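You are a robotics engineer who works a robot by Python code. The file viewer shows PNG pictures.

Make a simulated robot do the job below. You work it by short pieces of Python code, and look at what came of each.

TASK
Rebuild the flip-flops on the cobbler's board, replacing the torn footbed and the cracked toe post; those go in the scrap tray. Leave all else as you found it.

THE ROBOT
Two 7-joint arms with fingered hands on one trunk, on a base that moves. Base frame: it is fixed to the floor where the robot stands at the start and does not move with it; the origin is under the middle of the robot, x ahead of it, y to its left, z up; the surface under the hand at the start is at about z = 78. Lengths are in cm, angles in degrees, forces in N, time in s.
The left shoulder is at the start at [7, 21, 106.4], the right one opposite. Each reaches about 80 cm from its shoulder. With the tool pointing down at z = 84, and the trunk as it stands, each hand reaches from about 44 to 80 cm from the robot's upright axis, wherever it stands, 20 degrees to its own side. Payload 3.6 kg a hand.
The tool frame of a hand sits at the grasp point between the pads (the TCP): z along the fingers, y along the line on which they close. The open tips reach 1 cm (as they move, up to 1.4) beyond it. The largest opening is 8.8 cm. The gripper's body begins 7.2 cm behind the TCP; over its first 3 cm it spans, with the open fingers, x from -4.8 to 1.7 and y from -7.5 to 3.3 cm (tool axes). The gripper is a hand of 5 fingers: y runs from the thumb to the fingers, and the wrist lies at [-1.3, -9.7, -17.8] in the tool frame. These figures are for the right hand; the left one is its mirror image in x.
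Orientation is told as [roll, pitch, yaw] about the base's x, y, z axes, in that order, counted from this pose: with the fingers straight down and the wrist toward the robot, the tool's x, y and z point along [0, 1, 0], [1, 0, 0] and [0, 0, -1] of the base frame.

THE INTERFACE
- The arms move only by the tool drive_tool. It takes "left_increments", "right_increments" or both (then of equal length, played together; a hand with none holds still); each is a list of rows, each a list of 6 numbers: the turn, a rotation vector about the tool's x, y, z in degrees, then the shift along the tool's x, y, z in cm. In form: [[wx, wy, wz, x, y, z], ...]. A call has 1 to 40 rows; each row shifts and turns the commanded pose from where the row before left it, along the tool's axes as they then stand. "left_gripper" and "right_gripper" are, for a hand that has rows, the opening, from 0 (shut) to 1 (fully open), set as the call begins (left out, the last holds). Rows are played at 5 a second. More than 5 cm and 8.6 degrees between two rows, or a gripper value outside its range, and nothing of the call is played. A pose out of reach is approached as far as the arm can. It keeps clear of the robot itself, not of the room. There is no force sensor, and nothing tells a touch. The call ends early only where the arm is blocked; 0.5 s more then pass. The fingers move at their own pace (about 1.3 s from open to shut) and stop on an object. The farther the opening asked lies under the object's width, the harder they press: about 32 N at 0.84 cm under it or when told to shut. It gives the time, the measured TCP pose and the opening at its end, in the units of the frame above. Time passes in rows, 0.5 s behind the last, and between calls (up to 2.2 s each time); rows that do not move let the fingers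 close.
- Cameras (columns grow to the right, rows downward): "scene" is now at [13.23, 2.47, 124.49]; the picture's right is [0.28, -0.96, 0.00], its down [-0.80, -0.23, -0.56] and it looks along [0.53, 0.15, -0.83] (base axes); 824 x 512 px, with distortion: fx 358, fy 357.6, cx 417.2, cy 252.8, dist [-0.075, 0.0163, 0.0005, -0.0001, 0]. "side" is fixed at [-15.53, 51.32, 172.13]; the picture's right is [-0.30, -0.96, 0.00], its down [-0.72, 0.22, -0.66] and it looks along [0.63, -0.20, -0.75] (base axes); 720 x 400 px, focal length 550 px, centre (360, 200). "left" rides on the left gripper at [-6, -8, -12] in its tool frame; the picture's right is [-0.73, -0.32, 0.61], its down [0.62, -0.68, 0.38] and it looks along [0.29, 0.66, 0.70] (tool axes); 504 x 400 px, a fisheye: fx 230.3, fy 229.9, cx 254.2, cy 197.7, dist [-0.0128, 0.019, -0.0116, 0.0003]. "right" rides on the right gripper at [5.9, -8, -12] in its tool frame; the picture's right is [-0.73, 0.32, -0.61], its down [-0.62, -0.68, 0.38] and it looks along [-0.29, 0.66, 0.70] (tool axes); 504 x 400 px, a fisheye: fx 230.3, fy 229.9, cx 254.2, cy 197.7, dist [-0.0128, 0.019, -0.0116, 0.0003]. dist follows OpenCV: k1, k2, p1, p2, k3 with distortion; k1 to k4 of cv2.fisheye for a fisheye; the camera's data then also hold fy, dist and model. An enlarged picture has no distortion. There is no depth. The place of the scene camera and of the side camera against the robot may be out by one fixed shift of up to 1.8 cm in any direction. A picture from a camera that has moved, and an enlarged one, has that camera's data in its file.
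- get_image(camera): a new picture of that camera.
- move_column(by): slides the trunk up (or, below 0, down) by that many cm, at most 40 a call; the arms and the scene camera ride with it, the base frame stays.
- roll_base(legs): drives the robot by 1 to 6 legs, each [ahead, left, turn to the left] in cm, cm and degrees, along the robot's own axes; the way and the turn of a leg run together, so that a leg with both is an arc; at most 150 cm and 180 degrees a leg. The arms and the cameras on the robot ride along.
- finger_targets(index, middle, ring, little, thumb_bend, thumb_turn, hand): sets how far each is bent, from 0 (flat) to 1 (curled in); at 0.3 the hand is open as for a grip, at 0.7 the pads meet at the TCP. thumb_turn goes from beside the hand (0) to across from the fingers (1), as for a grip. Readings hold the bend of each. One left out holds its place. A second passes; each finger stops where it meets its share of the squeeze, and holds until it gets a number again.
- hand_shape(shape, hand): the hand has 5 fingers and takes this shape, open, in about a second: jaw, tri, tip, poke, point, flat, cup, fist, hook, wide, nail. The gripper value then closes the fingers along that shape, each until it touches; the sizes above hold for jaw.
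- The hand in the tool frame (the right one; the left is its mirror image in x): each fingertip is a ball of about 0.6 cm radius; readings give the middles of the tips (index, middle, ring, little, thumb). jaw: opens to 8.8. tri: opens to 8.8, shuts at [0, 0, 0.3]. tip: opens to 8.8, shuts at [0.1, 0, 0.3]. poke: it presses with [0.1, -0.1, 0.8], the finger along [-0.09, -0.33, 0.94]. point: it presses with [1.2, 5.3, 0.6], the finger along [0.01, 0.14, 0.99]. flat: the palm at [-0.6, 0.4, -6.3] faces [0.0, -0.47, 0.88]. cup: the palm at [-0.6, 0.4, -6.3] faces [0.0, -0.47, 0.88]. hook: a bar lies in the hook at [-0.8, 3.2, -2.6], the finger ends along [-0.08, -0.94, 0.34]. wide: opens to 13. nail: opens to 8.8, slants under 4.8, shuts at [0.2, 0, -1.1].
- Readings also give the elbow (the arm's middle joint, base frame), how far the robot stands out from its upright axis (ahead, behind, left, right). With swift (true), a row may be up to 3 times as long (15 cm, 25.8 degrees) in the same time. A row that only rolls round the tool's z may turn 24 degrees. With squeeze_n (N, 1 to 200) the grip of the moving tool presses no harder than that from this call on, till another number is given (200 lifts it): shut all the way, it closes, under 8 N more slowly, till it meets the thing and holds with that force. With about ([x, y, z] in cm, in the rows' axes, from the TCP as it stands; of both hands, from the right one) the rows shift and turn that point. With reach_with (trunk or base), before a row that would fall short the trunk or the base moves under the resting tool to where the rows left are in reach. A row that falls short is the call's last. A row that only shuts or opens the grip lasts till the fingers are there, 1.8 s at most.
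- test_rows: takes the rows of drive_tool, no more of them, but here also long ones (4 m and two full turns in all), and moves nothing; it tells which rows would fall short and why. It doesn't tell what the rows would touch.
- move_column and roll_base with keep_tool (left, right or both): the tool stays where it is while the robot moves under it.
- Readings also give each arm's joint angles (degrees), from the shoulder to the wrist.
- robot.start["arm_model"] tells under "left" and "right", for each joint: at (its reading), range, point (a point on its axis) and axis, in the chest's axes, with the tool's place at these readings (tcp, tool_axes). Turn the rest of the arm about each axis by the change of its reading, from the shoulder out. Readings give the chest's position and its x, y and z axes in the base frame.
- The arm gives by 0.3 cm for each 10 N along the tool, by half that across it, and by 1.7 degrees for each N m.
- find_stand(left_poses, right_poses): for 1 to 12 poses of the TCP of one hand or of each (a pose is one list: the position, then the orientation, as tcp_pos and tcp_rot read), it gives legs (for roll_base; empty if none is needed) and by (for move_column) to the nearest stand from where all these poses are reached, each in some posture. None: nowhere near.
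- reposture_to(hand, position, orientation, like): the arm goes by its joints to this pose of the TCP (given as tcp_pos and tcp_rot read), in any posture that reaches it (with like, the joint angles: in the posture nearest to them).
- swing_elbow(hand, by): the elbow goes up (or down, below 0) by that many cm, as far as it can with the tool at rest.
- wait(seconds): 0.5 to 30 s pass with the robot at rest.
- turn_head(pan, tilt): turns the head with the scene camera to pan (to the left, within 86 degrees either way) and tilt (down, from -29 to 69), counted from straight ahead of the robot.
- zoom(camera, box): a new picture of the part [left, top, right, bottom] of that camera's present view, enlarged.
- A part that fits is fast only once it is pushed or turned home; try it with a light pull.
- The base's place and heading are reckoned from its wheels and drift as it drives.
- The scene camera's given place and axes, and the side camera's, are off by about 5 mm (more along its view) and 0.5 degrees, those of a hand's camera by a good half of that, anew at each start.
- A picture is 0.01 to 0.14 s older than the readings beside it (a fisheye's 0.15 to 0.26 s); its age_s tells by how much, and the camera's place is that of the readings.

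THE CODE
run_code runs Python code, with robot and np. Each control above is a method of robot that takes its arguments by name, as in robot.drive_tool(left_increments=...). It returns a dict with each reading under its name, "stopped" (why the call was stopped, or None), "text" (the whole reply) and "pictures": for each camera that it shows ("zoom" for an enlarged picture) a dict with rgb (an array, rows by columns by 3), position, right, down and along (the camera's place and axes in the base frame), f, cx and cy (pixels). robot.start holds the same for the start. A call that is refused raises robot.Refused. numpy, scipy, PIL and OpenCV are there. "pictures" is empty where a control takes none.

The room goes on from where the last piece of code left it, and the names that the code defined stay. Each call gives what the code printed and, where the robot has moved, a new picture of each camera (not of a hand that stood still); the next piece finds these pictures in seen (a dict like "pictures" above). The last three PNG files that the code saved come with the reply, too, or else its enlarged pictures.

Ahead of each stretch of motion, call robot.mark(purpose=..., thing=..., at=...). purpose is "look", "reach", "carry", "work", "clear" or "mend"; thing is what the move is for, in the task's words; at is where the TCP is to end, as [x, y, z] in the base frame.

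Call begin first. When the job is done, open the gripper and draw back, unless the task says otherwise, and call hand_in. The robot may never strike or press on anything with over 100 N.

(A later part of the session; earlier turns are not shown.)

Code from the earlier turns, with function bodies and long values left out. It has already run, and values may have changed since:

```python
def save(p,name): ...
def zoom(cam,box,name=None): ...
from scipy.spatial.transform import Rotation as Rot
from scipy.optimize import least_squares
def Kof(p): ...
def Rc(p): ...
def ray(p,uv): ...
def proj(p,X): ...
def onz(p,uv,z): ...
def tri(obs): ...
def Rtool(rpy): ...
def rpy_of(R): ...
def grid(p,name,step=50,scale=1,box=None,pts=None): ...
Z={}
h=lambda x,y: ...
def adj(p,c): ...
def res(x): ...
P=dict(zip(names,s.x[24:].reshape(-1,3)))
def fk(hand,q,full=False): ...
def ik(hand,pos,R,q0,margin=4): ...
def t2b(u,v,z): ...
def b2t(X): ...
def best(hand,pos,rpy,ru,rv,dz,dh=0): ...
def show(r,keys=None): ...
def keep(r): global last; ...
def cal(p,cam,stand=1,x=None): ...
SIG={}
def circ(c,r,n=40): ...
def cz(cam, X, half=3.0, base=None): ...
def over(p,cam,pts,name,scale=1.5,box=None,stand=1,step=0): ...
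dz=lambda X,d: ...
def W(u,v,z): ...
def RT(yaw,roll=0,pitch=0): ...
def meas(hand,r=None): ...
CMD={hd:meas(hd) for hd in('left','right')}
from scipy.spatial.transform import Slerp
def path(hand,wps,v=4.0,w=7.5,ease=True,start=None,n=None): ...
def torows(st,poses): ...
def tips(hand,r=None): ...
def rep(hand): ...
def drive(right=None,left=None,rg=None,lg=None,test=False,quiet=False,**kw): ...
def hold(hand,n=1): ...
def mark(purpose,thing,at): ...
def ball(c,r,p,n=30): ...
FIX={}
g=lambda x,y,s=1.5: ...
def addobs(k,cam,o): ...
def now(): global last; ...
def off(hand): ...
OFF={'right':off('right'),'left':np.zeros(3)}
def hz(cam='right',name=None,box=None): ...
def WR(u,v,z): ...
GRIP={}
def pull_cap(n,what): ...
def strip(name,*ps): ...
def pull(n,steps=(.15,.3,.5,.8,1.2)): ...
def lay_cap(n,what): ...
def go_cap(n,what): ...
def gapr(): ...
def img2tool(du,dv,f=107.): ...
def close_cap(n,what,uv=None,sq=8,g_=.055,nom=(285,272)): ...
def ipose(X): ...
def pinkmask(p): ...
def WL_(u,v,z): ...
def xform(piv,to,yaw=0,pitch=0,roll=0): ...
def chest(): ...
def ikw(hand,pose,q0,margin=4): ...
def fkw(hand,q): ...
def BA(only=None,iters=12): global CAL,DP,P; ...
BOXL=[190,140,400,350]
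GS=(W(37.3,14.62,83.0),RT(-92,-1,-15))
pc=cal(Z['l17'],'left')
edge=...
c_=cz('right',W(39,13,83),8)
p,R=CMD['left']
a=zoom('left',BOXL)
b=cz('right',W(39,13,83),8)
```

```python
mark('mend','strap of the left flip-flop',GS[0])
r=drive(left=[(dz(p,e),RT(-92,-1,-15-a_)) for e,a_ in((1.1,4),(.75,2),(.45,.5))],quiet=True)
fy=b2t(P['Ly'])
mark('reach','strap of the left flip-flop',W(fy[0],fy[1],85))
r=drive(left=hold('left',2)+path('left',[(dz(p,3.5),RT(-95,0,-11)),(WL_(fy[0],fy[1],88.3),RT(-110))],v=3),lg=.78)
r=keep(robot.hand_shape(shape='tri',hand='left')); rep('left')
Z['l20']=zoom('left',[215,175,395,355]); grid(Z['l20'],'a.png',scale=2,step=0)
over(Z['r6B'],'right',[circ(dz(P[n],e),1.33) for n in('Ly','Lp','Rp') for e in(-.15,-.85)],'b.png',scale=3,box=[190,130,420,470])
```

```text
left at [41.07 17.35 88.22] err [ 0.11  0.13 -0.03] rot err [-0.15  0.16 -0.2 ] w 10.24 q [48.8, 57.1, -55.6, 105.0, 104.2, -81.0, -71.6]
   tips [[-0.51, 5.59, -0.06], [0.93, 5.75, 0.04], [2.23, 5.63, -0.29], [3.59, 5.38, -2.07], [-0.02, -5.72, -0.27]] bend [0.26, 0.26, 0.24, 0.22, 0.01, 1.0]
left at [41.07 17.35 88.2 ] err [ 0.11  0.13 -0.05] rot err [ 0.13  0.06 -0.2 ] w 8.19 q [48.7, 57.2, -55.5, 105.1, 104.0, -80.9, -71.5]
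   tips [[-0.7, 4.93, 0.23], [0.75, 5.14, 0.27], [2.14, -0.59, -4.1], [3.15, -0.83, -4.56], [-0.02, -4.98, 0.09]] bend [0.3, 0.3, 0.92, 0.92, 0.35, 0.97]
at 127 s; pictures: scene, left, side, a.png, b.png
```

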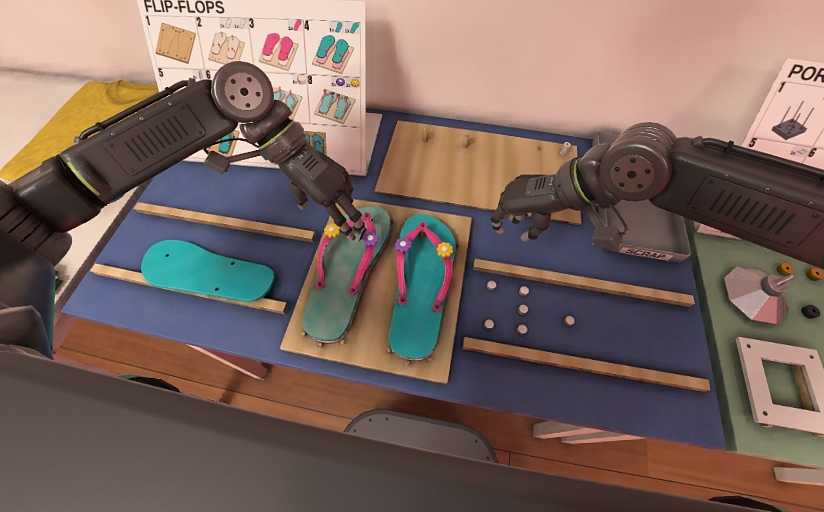

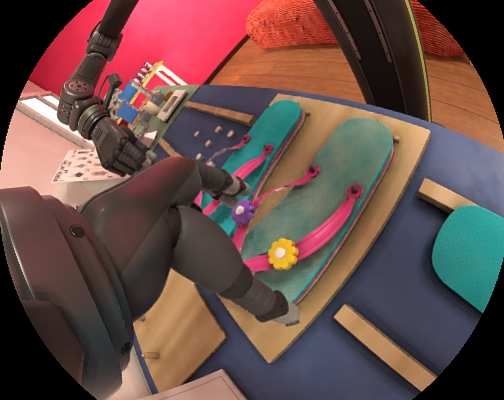

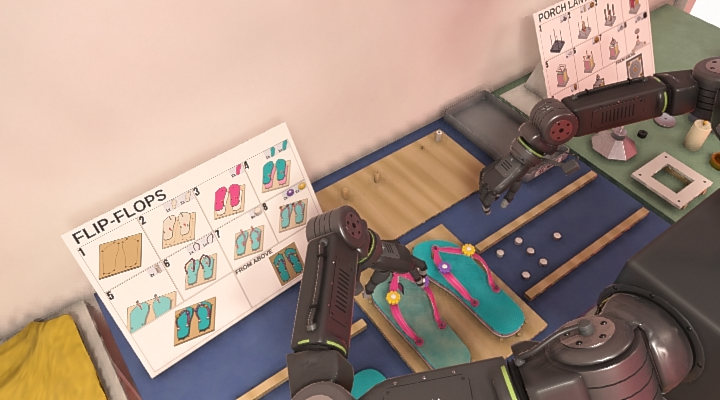

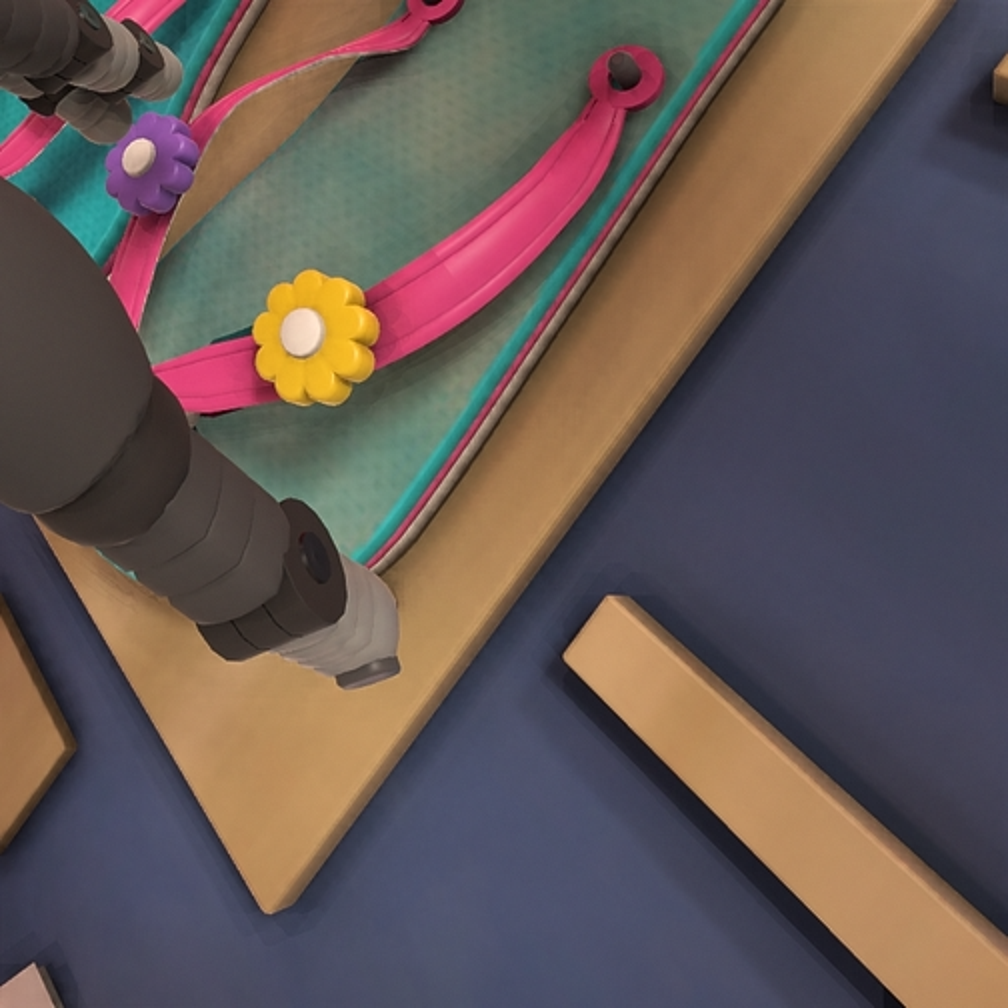

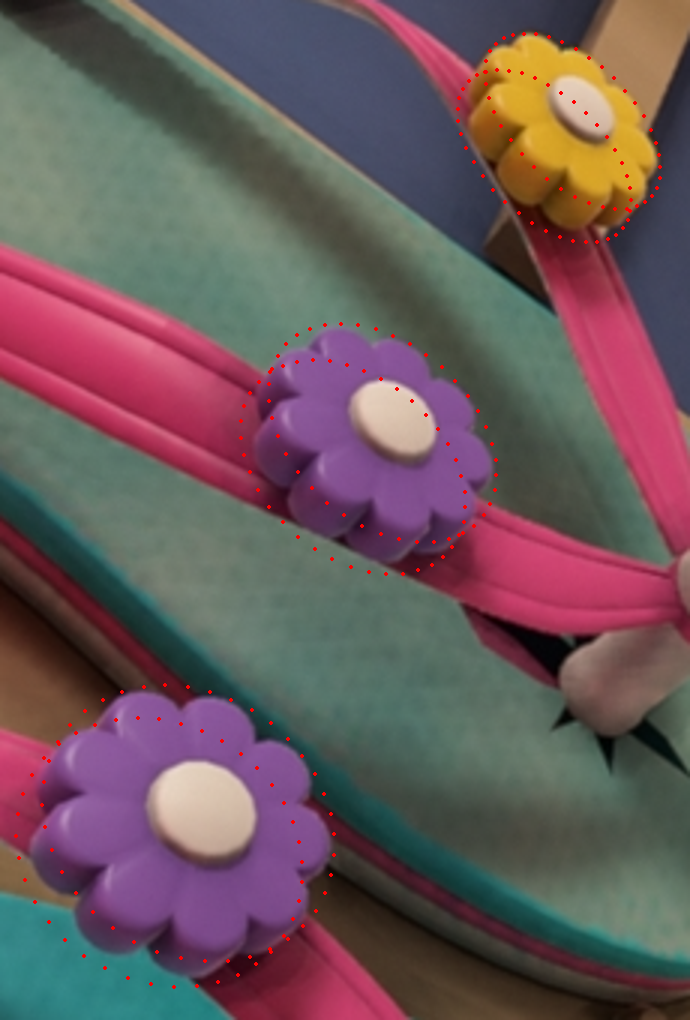

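```python
pc=cal(Z['l20'],'left'); print(b2t(onz(pc,h(301,332),85.23)),b2t(onz(pc,h(137,156),85.23)),b2t(onz(pc,h(618,62),81.75)),b2t(onz(pc,h(272,913),79.06)),b2t(P['bFL']))
OFF['left']=t2b(.08,.08,.03)
GS=(W(fy[0],fy[1]+.08,85.0),RT(-100))
r=drive(left=[(dz(GS[0],e)-OFF['left'],RT(-100-e*3)) for e in(2.9,2.3,1.6,.9,.3,0)],lg=.44); print(b2t(tips('left'))[[0,1,4]])
BOXF=[215,195,305,285]
Z['l21']=zoom('left',BOXF); pc=cal(Z['l21'],'left'); T21=tips('left')
over(Z['l21'],'left',[ball(T21[i],.6,pc) for i in(0,1,4)]+[circ(P['Ly'],.45)],'a.png',scale=2)
Z['s21']=cz('scene',P['Ly'],3.5); pc=cal(Z['s21'],'scene')
over(Z['s21'],'scene',[ball(T21[i],.6,pc) for i in(0,1,4)]+[circ(P['Ly'],.45)],'b.png',scale=1.5)
```

```text
[41.01 17.2  85.23] [40.62 10.64 85.23] [32.81 17.48 81.75] [51.89 21.03 79.06] [52.02 20.89 79.06]
left at [40.87 17.38 84.88] err [-0.01  0.16 -0.09] rot err [ 0.13  0.18 -0.2 ] w 3.82 q [49.9, 61.1, -64.6, 106.3, 103.0, -67.5, -66.8]
   tips [[-0.71, 2.57, 0.29], [0.72, 2.49, 0.32], [2.13, -0.59, -4.63], [3.11, -0.71, -5.17], [-0.02, -2.61, 0.28]] bend [0.53, 0.53, 0.95, 0.96, 0.53, 1.0]
[[39.72 14.97 84.59]
 [41.14 14.8  84.55]
 [41.31 19.95 84.6 ]]
at 129 s; pictures: scene, left, side, a.png, b.png
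```

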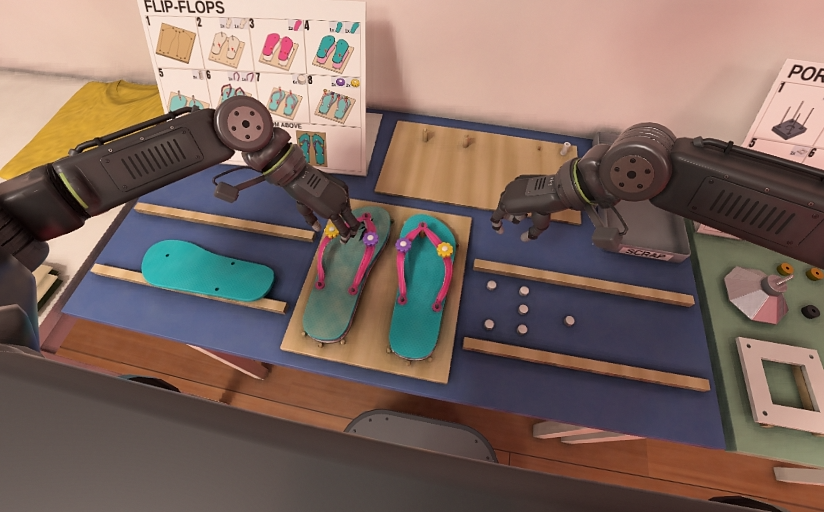

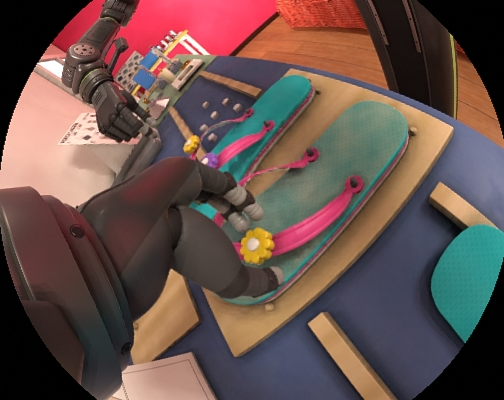

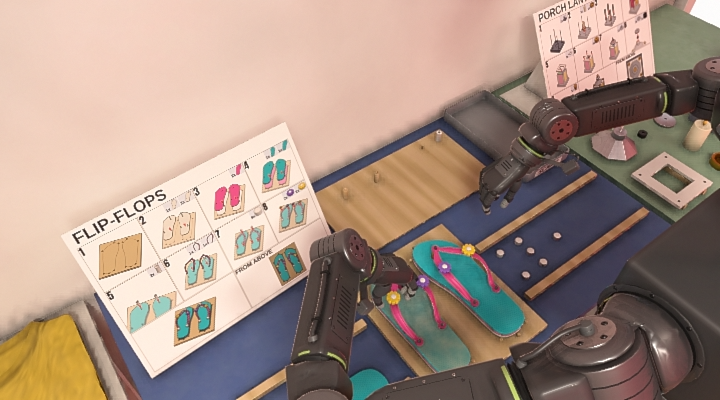

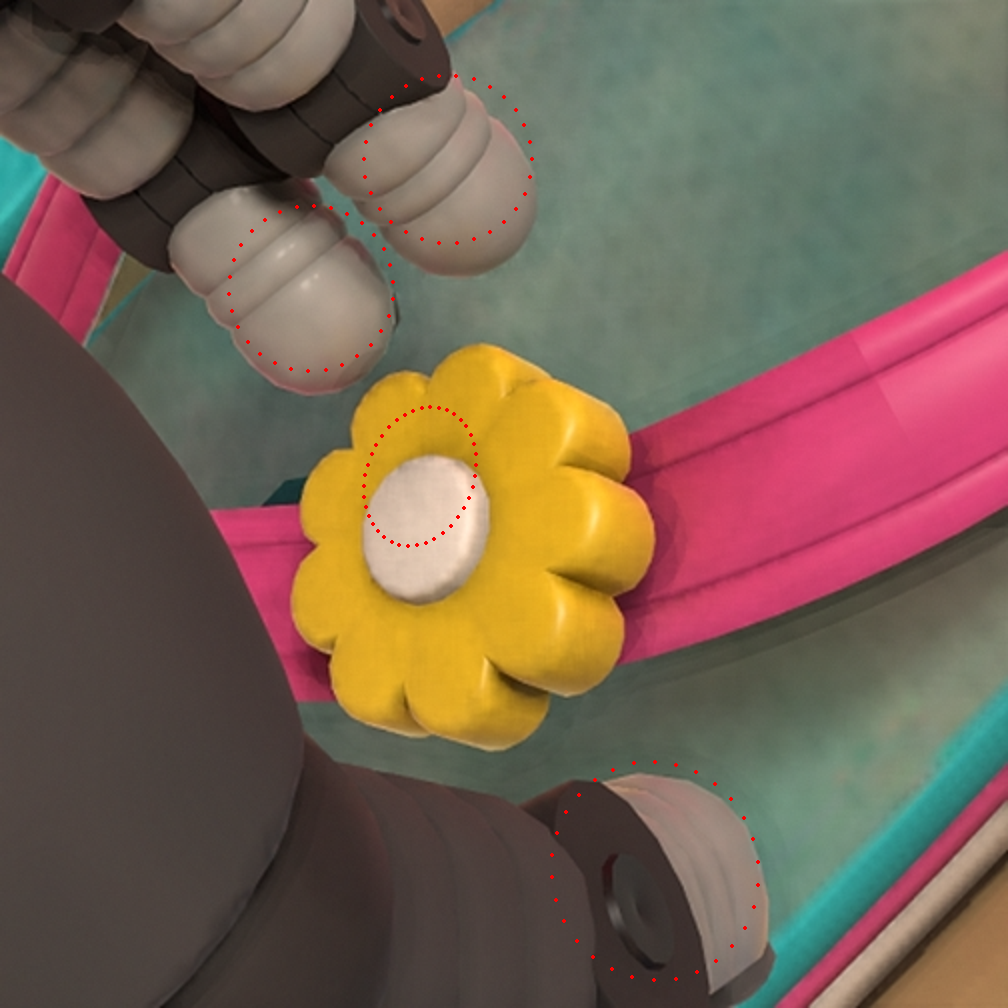

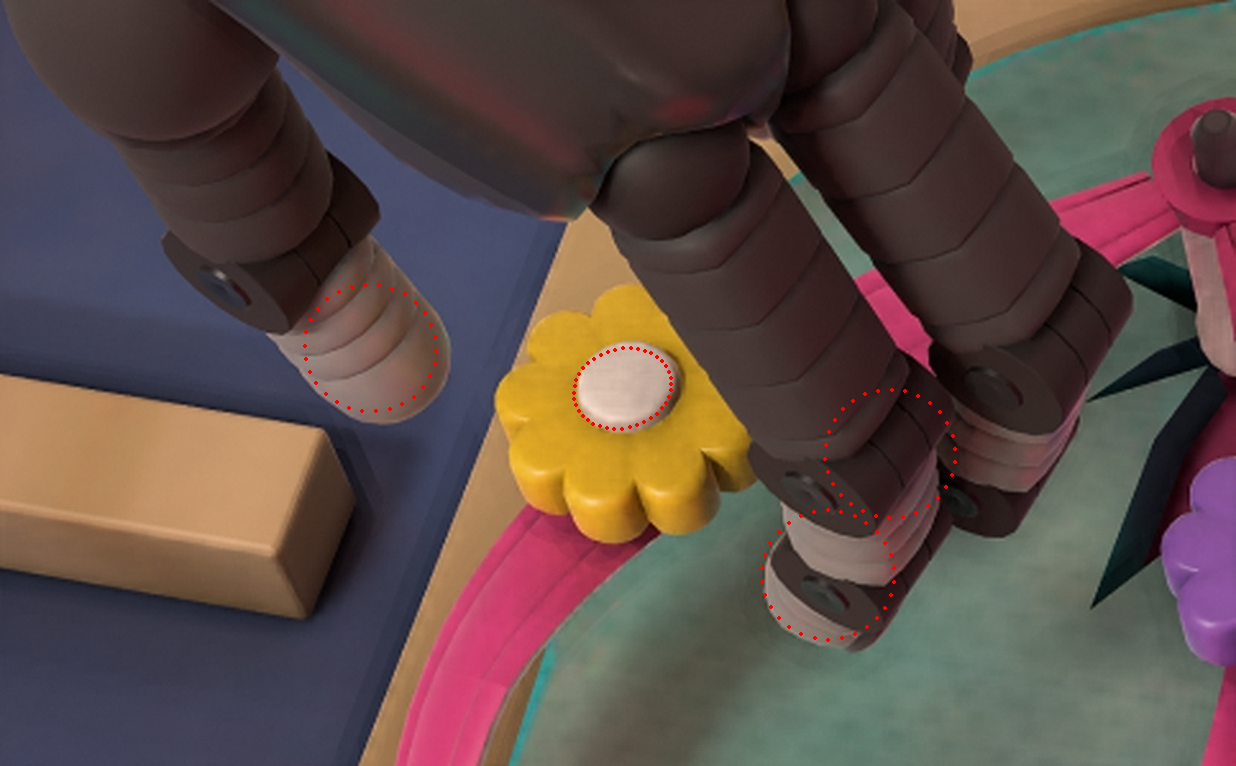

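```python
addobs('l21','left',dict(i21=h(460,196),m21=h(312,312),Ly2=h(425,529))); SIG['l21']=2
addobs('s21','scene',dict(t21=g(384,357),i21=g(829,583),Ly2=g(627,386))); SIG['s21']=2
addobs('l20','left',dict(Ly2=h(301,332),pLo=h(618,62),bFL=h(272,912)))
addobs('l14','left',dict(pLi=h(408,173),pLo=h(575,383),bFL=h(180,1001)))
addobs('r14','right',dict(pLo=h(318,314),pLi=h(226,427),pRi=h(38,636),pLt=h(824,762),Rp=h(575,770),ho=h(380,38)))
addobs('l15','left',dict(pLi=h(411,179),pLo=h(579,392),pLt=h(38,570)))
FIX.update(i21=(T21[0],.1),m21=(T21[1],.1),t21=(T21[4],.1),Ly2=(P['Ly'].copy(),np.array([.07,.07,.02])))
BA(only='Ly Ly2 pLo pLi pLt pRt Ro i21 m21 t21 hi ho ht'.split()); print(b2t(T21[[0,1,4]])); print(DP['l21'],DP['l20'])
```

```text
cost 187.8 it 4
[[-0.12 -0.16  0.4   0.13  0.19  0.55]
 [ 0.59  0.08  0.45  0.12  0.14  0.11]
 [ 0.08 -0.31 -0.26 -0.02 -0.41 -0.1 ]
 [-0.16 -0.28  0.37  0.25 -0.01  0.03]
 [-0.05 -1.07 -0.57 -0.05  0.03  0.03]]
Ly [40.94 17.2  85.23] [0.03 0.03 0.05]
Ly2 [41.02 17.24 85.23] [0.03 0.04 0.02]
pLo [32.79 17.51 81.8 ] [0.03 0.03 0.05]
pLi [32.88 12.03 81.79] [0.03 0.03 0.05]
pLt [45.48 12.85 84.4 ] [0.04 0.04 0.05]
pRt [45.42  3.22 84.4 ] [0.06 0.04 0.07]
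Ro [32.75 -1.48 82.07] [0.02 0.03 0.05]
i21 [39.71 15.01 84.54] [0.04 0.04 0.05]
m21 [41.14 14.76 84.59] [0.06 0.06 0.08]
t21 [41.3  19.88 84.57] [0.05 0.06 0.08]
hi [34.54 34.66 79.06] [0.04 0.06 0.08]
ho [29.12 34.55 80.  ] [0.04 0.05 0.06]
ht [33.66 47.31 79.18] [0.06 0.1  0.1 ]
sA {'Li': [-2.6, -0.7]}
r9B {'eLi': [3.2, -0.7]}
l21 {'Ly2': [-1.8, -6.4]}
[[39.72 14.97 84.59]
 [41.14 14.8  84.55]
 [41.31 19.95 84.6 ]]
[-0.02 -0.1   0.05 -0.17 -0.01 -0.11] [ 0.02  0.01 -0.01 -0.01 -0.06 -0.07]
at 129 s; pictures: none, as the robot has not moved
```

```python
pm,Rm=meas('left')
for k,cam,uv in(('l21','left',h(425,529)),('s21','scene',g(627,386))):
    X=onz(cal(Z[k],cam),uv,85.23); print(k,b2t(X),Rm.T@(X-pm))
X,e=tri([(cal(Z['l21'],'left'),h(425,529)),(cal(Z['s21'],'scene'),g(627,386))]); print(b2t(X),e,Rm.T@(X-pm))
pc=cal(Z['l21'],'left'); print(Rm.T@(Z['l21']['position']-pm),Rm.T@Rc(Z['l21']).T)
```

```text
l21 [41.1  17.51 85.23] [ 0.2  -0.17 -0.35]
s21 [40.98 17.17 85.23] [ 0.15  0.18 -0.35]
[41.19 17.29 84.93] [0.03 0.03] [ 0.33  0.02 -0.05]
[ -5.9   -8.06 -11.91] [[-0.72  0.62  0.29]
 [-0.32 -0.68  0.66]
 [ 0.61  0.38  0.69]]
at 129 s; pictures: none, as the robot has not moved
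```

```python
p,R=CMD['left']; p=p+W(.12,0,0)
mark('work','strap of the left flip-flop',dz(p,1.2))
r=drive(left=[(p,R)]*6,lg=.195,squeeze_n=10); GRIP['Lstrap']=(CMD['left'],dict(last))
BOXL=[215,130,385,300]
Z['l22']=zoom('left',BOXL); Z['s22']=zoom('scene',[300,200,390,300])
r=drive(left=[(dz(p,e),R) for e in(.12,.27,.45)])
Z['l23']=zoom('left',BOXL); strip('a.png',Z['l22'],Z['l23'])
b=cz('right',W(39,13,83),8); Z['r23']=b; grid(b,'b.png',scale=2,step=0)
```

```text
left at [40.94 17.31 84.87] err [-0.06  0.09 -0.1 ] rot err [ 0.13  0.18 -0.2 ] w 1.96 q [50.0, 60.8, -64.6, 106.1, 103.0, -67.7, -66.8]
   tips [[-0.73, 1.7, 0.21], [0.76, 1.6, 0.28], [1.98, -0.6, -5.08], [2.99, -0.69, -5.71], [0.02, -1.53, 0.26]] bend [0.61, 0.61, 0.99, 1.0, 0.61, 1.0]
left at [41.   17.27 85.3 ] err [ 0.    0.05 -0.12] rot err [ 0.15  0.28 -0.3 ] w 2.01 q [50.4, 60.9, -64.4, 106.4, 103.2, -68.2, -66.4]
   tips [[-0.73, 1.7, 0.21], [0.85, 1.66, 0.3], [2.05, -0.46, -5.44], [3.07, -0.55, -5.9], [0.02, -1.53, 0.26]] bend [0.61, 0.61, 1.0, 1.0, 0.61, 1.0]
at 132 s; pictures: scene, left, side, a.png, b.png
```

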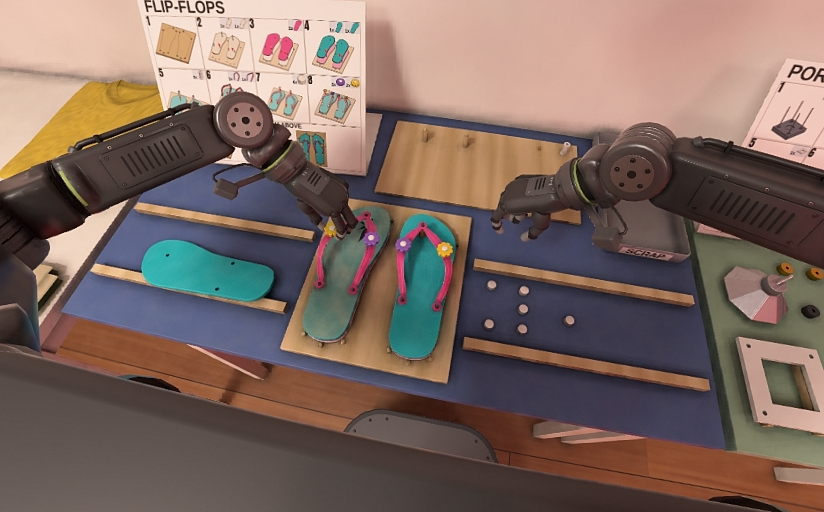

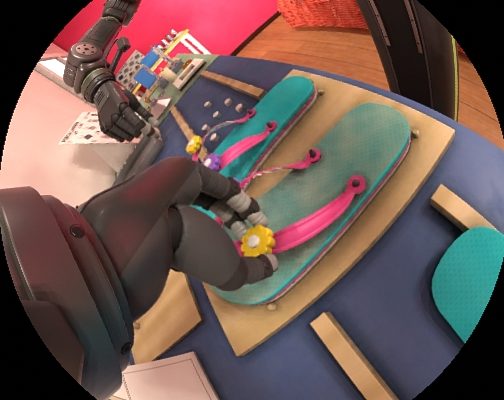

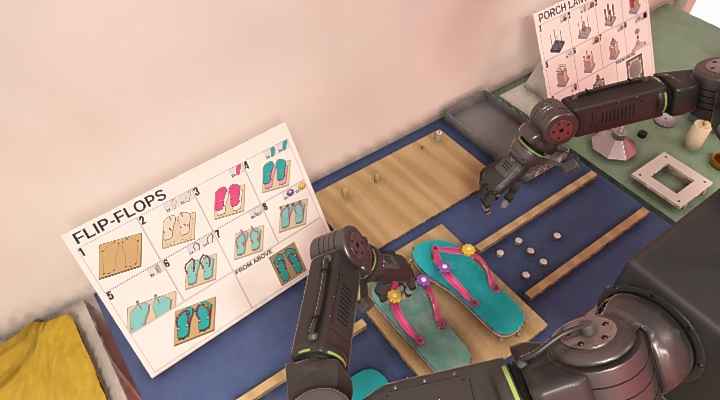

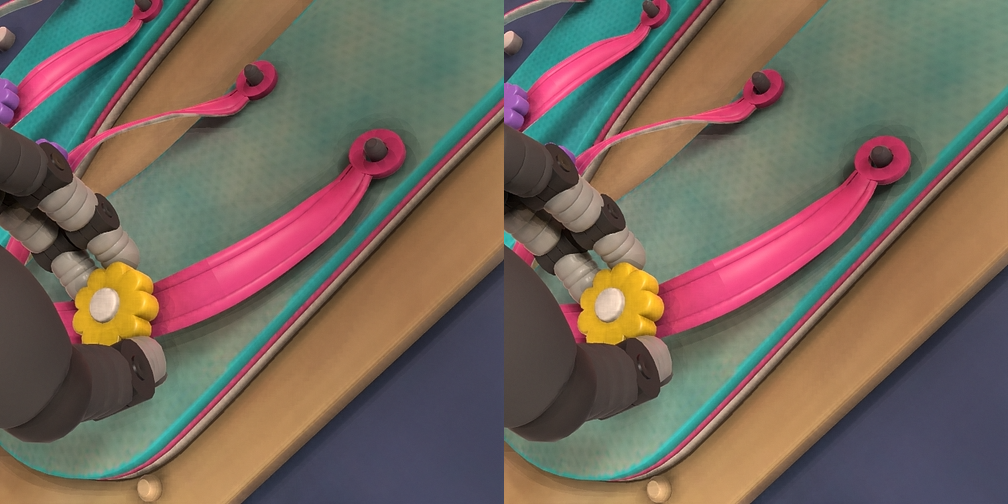

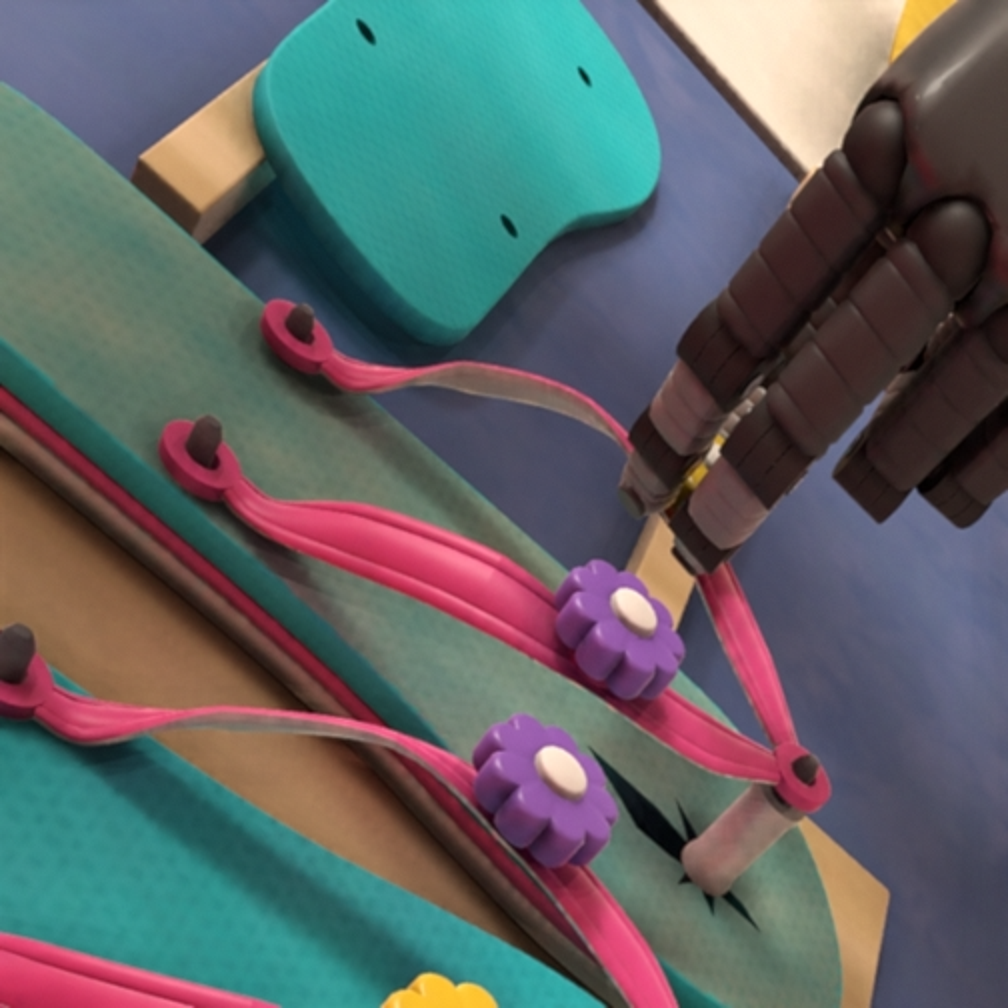

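```python
r=drive(left=[(dz(p,e),R) for e in(.65,.9,1.2,1.5,1.8)])
Z['l24']=zoom('left',BOXL); grid(Z['l24'],'a.png',scale=2,step=0)
b=cz('right',W(39,13,83),8); Z['r24']=b; grid(b,'b.png',scale=2,step=0)
Z['s24']=zoom('scene',[280,195,420,305]); save(Z['s24'],'c.png')
```

```text
left at [41.05 17.22 86.68] err [ 0.05  0.   -0.09] rot err [ 0.13  0.18 -0.2 ] w 2.02 q [51.4, 61.4, -63.5, 107.5, 103.9, -69.3, -65.1]
   tips [[-0.73, 1.7, 0.21], [0.67, 1.48, 0.25], [2.05, -0.46, -5.44], [3.07, -0.55, -5.9], [0.02, -1.53, 0.26]] bend [0.61, 0.62, 1.0, 1.0, 0.61, 1.0]
at 134 s; pictures: scene, left, side, a.png, b.png, c.png
```

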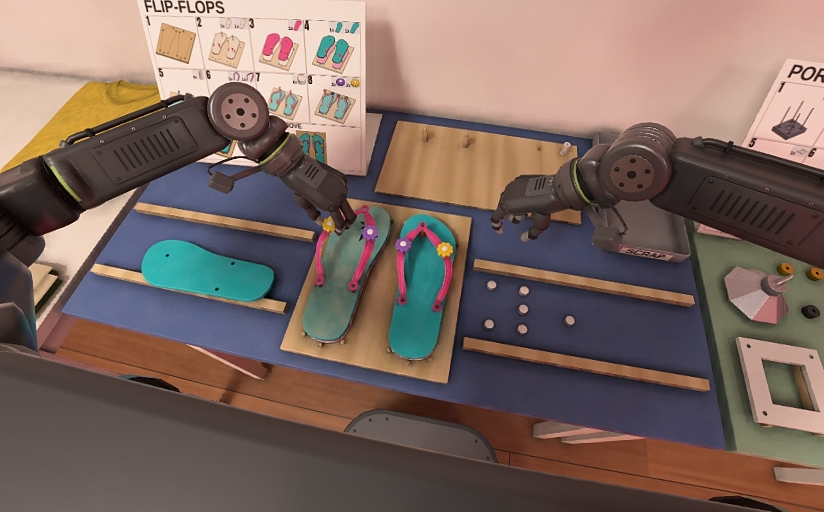

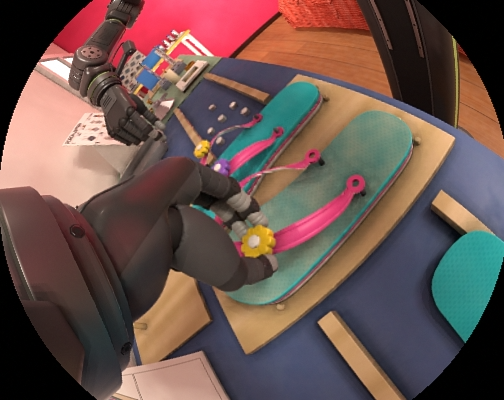

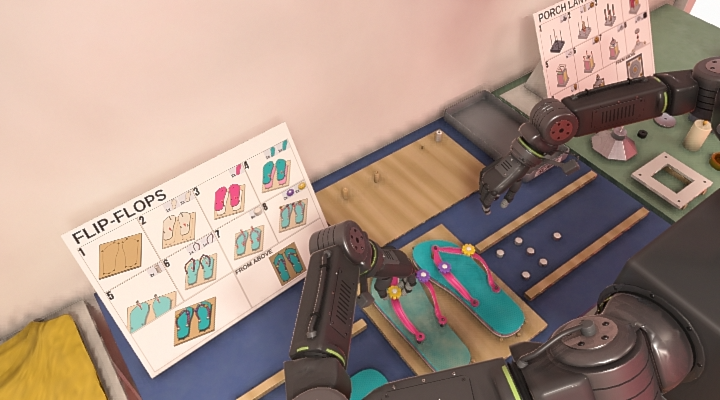

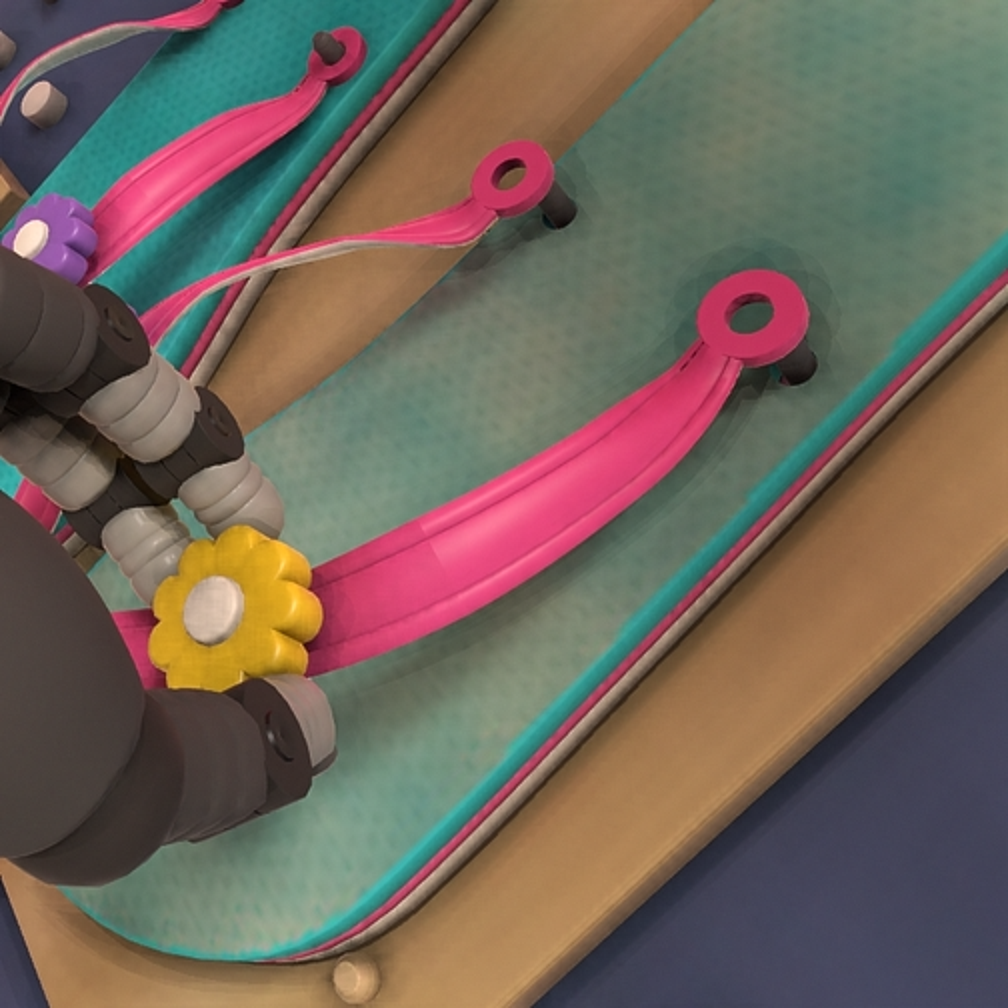

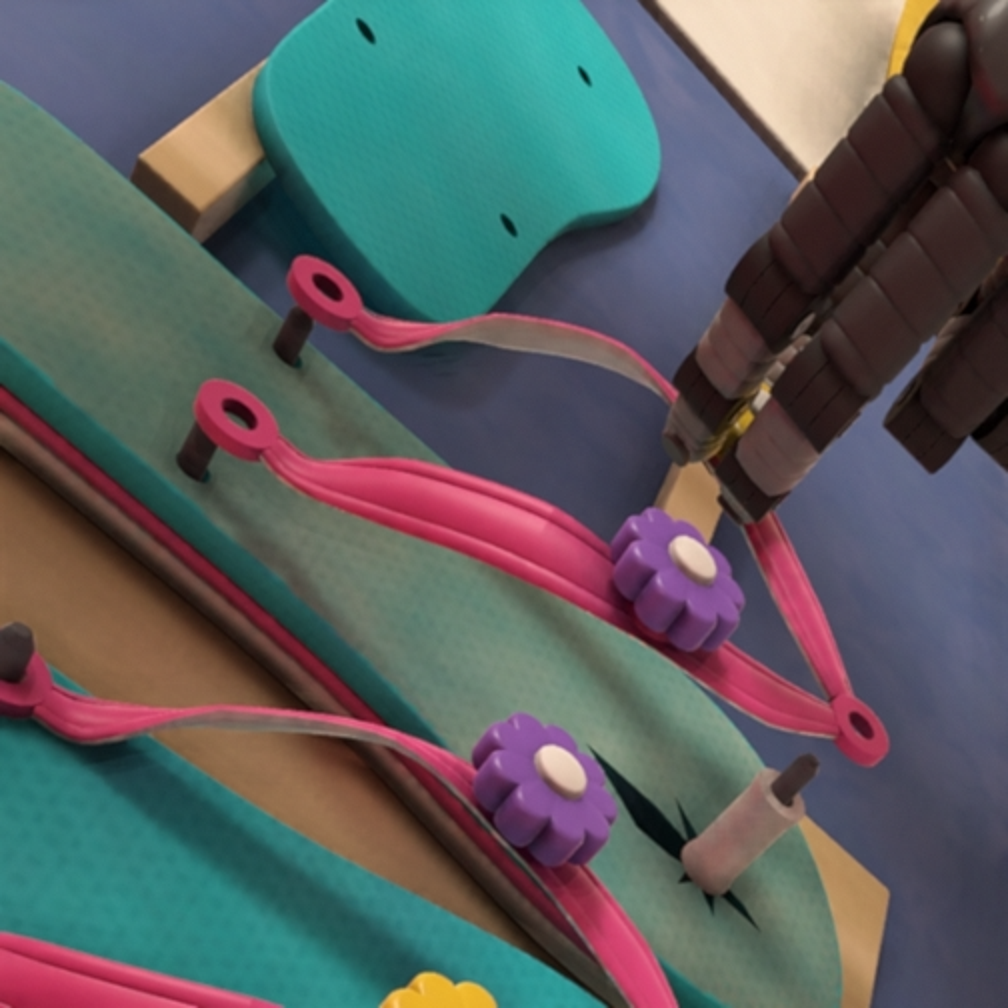

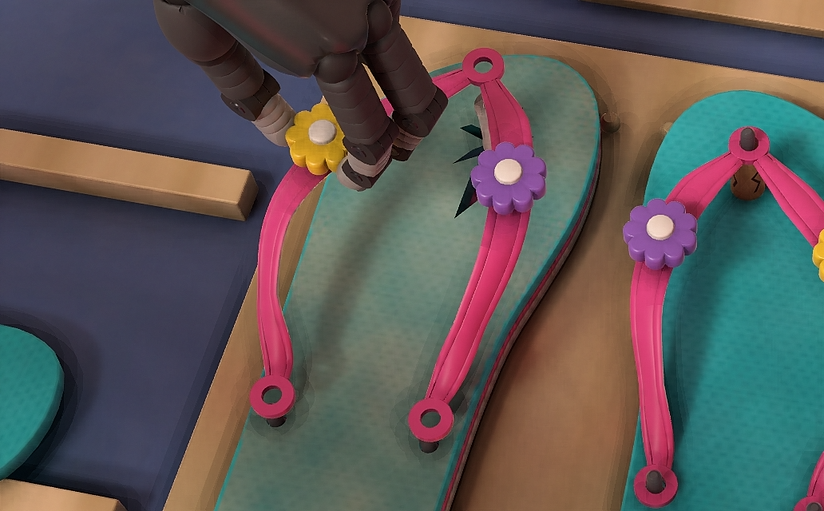

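```python
def fitrigid(model,obs,verbose=True):
    """model: name->point; obs: list of (calibrated picture, {name:uv}); gives (Q,t,c): X'=Q(X-c)+c+t"""
    c=np.mean(list(model.values()),0)
    def res(x):
        Q=Rot.from_rotvec(x[:3]).as_matrix(); r=[]
        for p,o in obs:
            for n,uv in o.items():
                X=Q@(model[n]-c)+c+x[3:]; d=ray(p,uv)[0]; e=X-p['position']; r+=list(e-d*(e@d))
        return np.array(r)
    s=least_squares(res,x0 if (x0:=FITX0) is not None else np.zeros(6)); Q=Rot.from_rotvec(s.x[:3]).as_matrix()
    f=lambda X:Q@(np.array(X)-c)+c+s.x[3:]
    if verbose:
        print('rms',np.sqrt(np.mean(s.fun**2)*3).round(3),'rot(u,v,z)',b2t(np.degrees(s.x[:3])))
        for n in model: print('  ',n,b2t(f(model[n])),'moved',b2t(f(model[n])-model[n]))
    return Q,f
FITX0=None
addobs('r24','right',dict(pLt=h(810,764),pRi=h(20,631),ho=h(366,31),hi=h(508,225),ht=h(584,76),Rp=h(562,771)))
addobs('s24','scene',dict(pRt=(749,132),Rp=(660,227),pRi=(653,474),eRi=(655,483)))
BA(only=['pLt','pRt','hi','ho','ht'])
dsh=np.array([0,0,0.])
ML=dict(eo=np.r_[P['Lo'][:2],81.07],ei=np.r_[P['Li'][:2],81.07],et=np.r_[P['Lt'][:2],83.68],fp=P['Lp'].copy(),fy=P['Ly'].copy())
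MR=dict(eo=np.r_[P['Ro'][:2],81.07],ei=np.r_[P['Ri'][:2],81.07],et=np.r_[P['Rt'][:2],83.68],fp=P['Rp'].copy(),fy=P['Ry'].copy())
def C_(k,cam): return adj(cal(Z[k],cam),DP[k]) if k in DP else cal(Z[k],cam)
Q,f=fitrigid(ML,[(C_('l24','left'),dict(ei=h(510,174),eo=h(752,313),fy=h(213,609))),(C_('r24','right'),dict(eo=h(327,287),ei=h(239,413),et=h(862,724),fp=h(694,557))),(C_('s24','scene'),dict(eo=(271,395),ei=(430,418),et=(483,64),fp=(508,171),fy=(322,131)))])
```

```text
cost 192.5 it 4
[[-0.14 -0.17  0.41  0.15  0.17  0.55]
 [ 0.58  0.09  0.46  0.12  0.13  0.11]
 [ 0.08 -0.3  -0.25 -0.03 -0.42 -0.1 ]
 [-0.16 -0.29  0.38  0.29 -0.01  0.03]
 [-0.05 -1.06 -0.55 -0.05  0.03  0.03]]
pLt [45.49 12.84 84.38] [0.03 0.04 0.05]
pRt [45.46  3.17 84.36] [0.05 0.03 0.06]
hi [34.54 34.65 79.07] [0.04 0.06 0.07]
ho [29.13 34.55 80.01] [0.04 0.05 0.06]
ht [33.67 47.3  79.18] [0.05 0.09 0.08]
sA {'Li': [-2.6, -0.8]}
r9B {'eLi': [3.3, -0.8]}
l21 {'Ly2': [-1.8, -6.2]}
rms 0.068 rot(u,v,z) [ 2.08 -2.7   1.91]
   eo [32.92 17.31 82.6 ] moved [ 0.15 -0.17  1.53]
   ei [33.17 11.81 82.41] moved [ 0.33 -0.16  1.34]
   et [45.61 12.92 85.64] moved [0.17 0.15 1.96]
   fp [40.69 10.57 86.9 ] moved [ 0.17 -0.06  1.65]
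   fy [40.9  17.14 87.13] moved [-0.05 -0.05  1.91]
at 134 s; pictures: none, as the robot has not moved
```

```python
pm,Rm=meas('left'); pcmd,Rcmd=CMD['left']
def inv_pose(Q,f,p,R):
    c0=f(np.zeros(3)); return Q.T@(p-c0),Q.T@R
HS=inv_pose(Q,f,pcmd,Rcmd)     # commanded hand pose at which the strap would be seated
SET=xform((34.5,14.7,81.05),(49.8,27,77.85),90,12.2)
sp=SET(*HS); print(b2t(sp[0]),[b2t(SET(ML[n],np.eye(3))[0]) for n in ML])
mid=Slerp([0,1],Rot.from_matrix([Rcmd,sp[1]]))
pl=path('left',[(dz(pcmd,2.5),Rcmd),(W(43.5,23,90),mid(.35).as_matrix()),(dz(sp[0],6),mid(.95).as_matrix()),(dz(sp[0],2),sp[1])],v=3,w=7)+[(dz(sp[0],e),sp[1]) for e in(1.1,.5,.15,0)]
keep(robot.hand_shape(shape='tri',hand='right'))
c=b2t(P['pLt'])
pr=hold('right',6)+path('right',[(WR(45,0,90),RT(80)),(WR(c[0],c[1],87.2),RT(80))],v=2.5)
print(len(pl),len(pr))
t=drive(left=pl,right=pr,test=True)
```

```text
[47.24 34.19 80.19] [array([47.03, 25.31, 78.24]), array([52.53, 25.38, 78.22]), array([51.74, 38.26, 78.11]), array([53.86, 33.77, 80.68]), array([47.3 , 34.18, 80.57])]
20 17
every row is in reach
left fingertips at the last pose, as now bent (base frame): [[35.4, 47.1, 80.2], [35.2, 48.4, 79.9], [32.4, 50.9, 84.9], [32.2, 51.9, 85.1], [32.3, 47.4, 79.9]]
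right fingertips at the last pose, as now bent (base frame): [[37.4, 31.6, 87.0], [38.8, 31.8, 86.8], [41.0, 26.6, 91.9], [42.0, 26.6, 92.4], [39.6, 22.0, 87.1]]
at 135 s; pictures: scene, right, side
```

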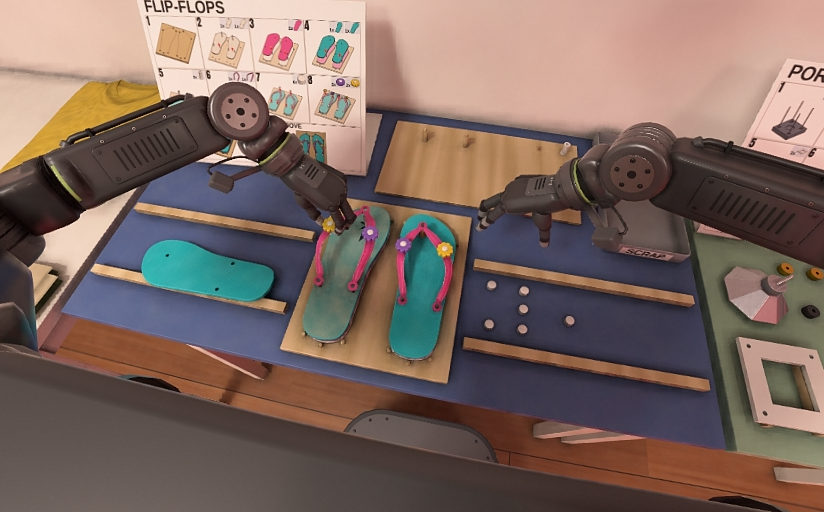

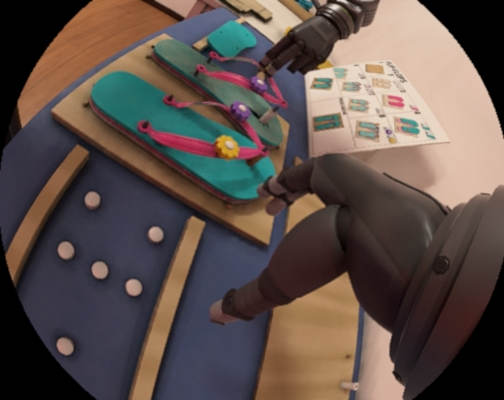

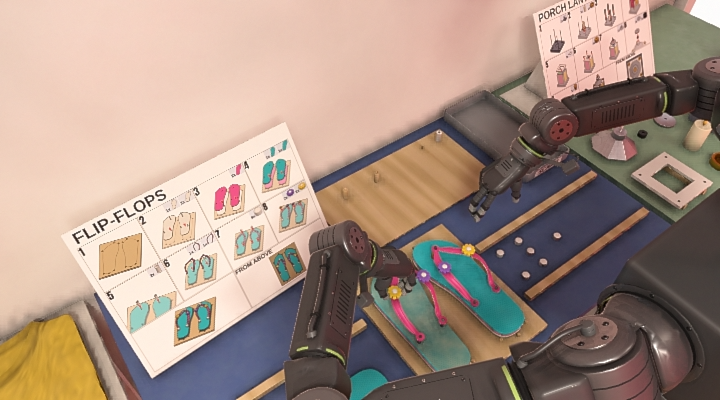

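```python
mark('carry','strap of the left flip-flop',sp[0])
r=drive(left=pl,right=pr,rg=.3)
Z['l25']=zoom('left',BOXL); grid(Z['l25'],'a.png',scale=2,step=0)
Z['r25']=zoom('right',[185,215,285,315]); over(Z['r25'],'right',[circ(P['pLt'],.1),circ(np.r_[P['pLt'][:2],83.48],.66),circ(np.r_[P['pLt'][:2],80.85],.7)],'b.png',scale=2)
Z['d25']=cz('side',W(50,32,79),8); save(Z['d25'],'c.png')
```

```text
right at [45.53 12.99 87.26] err [-0.16 -0.05  0.21] rot err [-0.2   0.03 -0.1 ] w 2.6 q [76.9, 7.1, -94.3, 84.6, 78.1, -46.0, -1.1]
   tips [[0.67, 1.9, 0.28], [-0.64, 1.95, 0.31], [-2.08, -0.53, -4.59], [-2.95, -0.7, -5.22], [0.01, -1.99, 0.37]] bend [0.58, 0.58, 0.95, 0.96, 0.58, 1.0]
left at [47.13 34.3  80.27] err [-0.12  0.11  0.08] rot err [ 0.01 -0.12 -0.23] w 1.9 q [37.3, 79.0, -67.3, 97.6, 92.4, -19.2, -0.7]
   tips [[-0.71, 1.53, 0.28], [0.7, 1.45, 0.32], [2.25, -0.47, -5.52], [3.07, -0.55, -5.9], [0.02, -1.6, 0.26]] bend [0.62, 0.62, 1.0, 1.0, 0.61, 1.0]
at 139 s; pictures: scene, right, left, side, a.png, b.png, c.png
```

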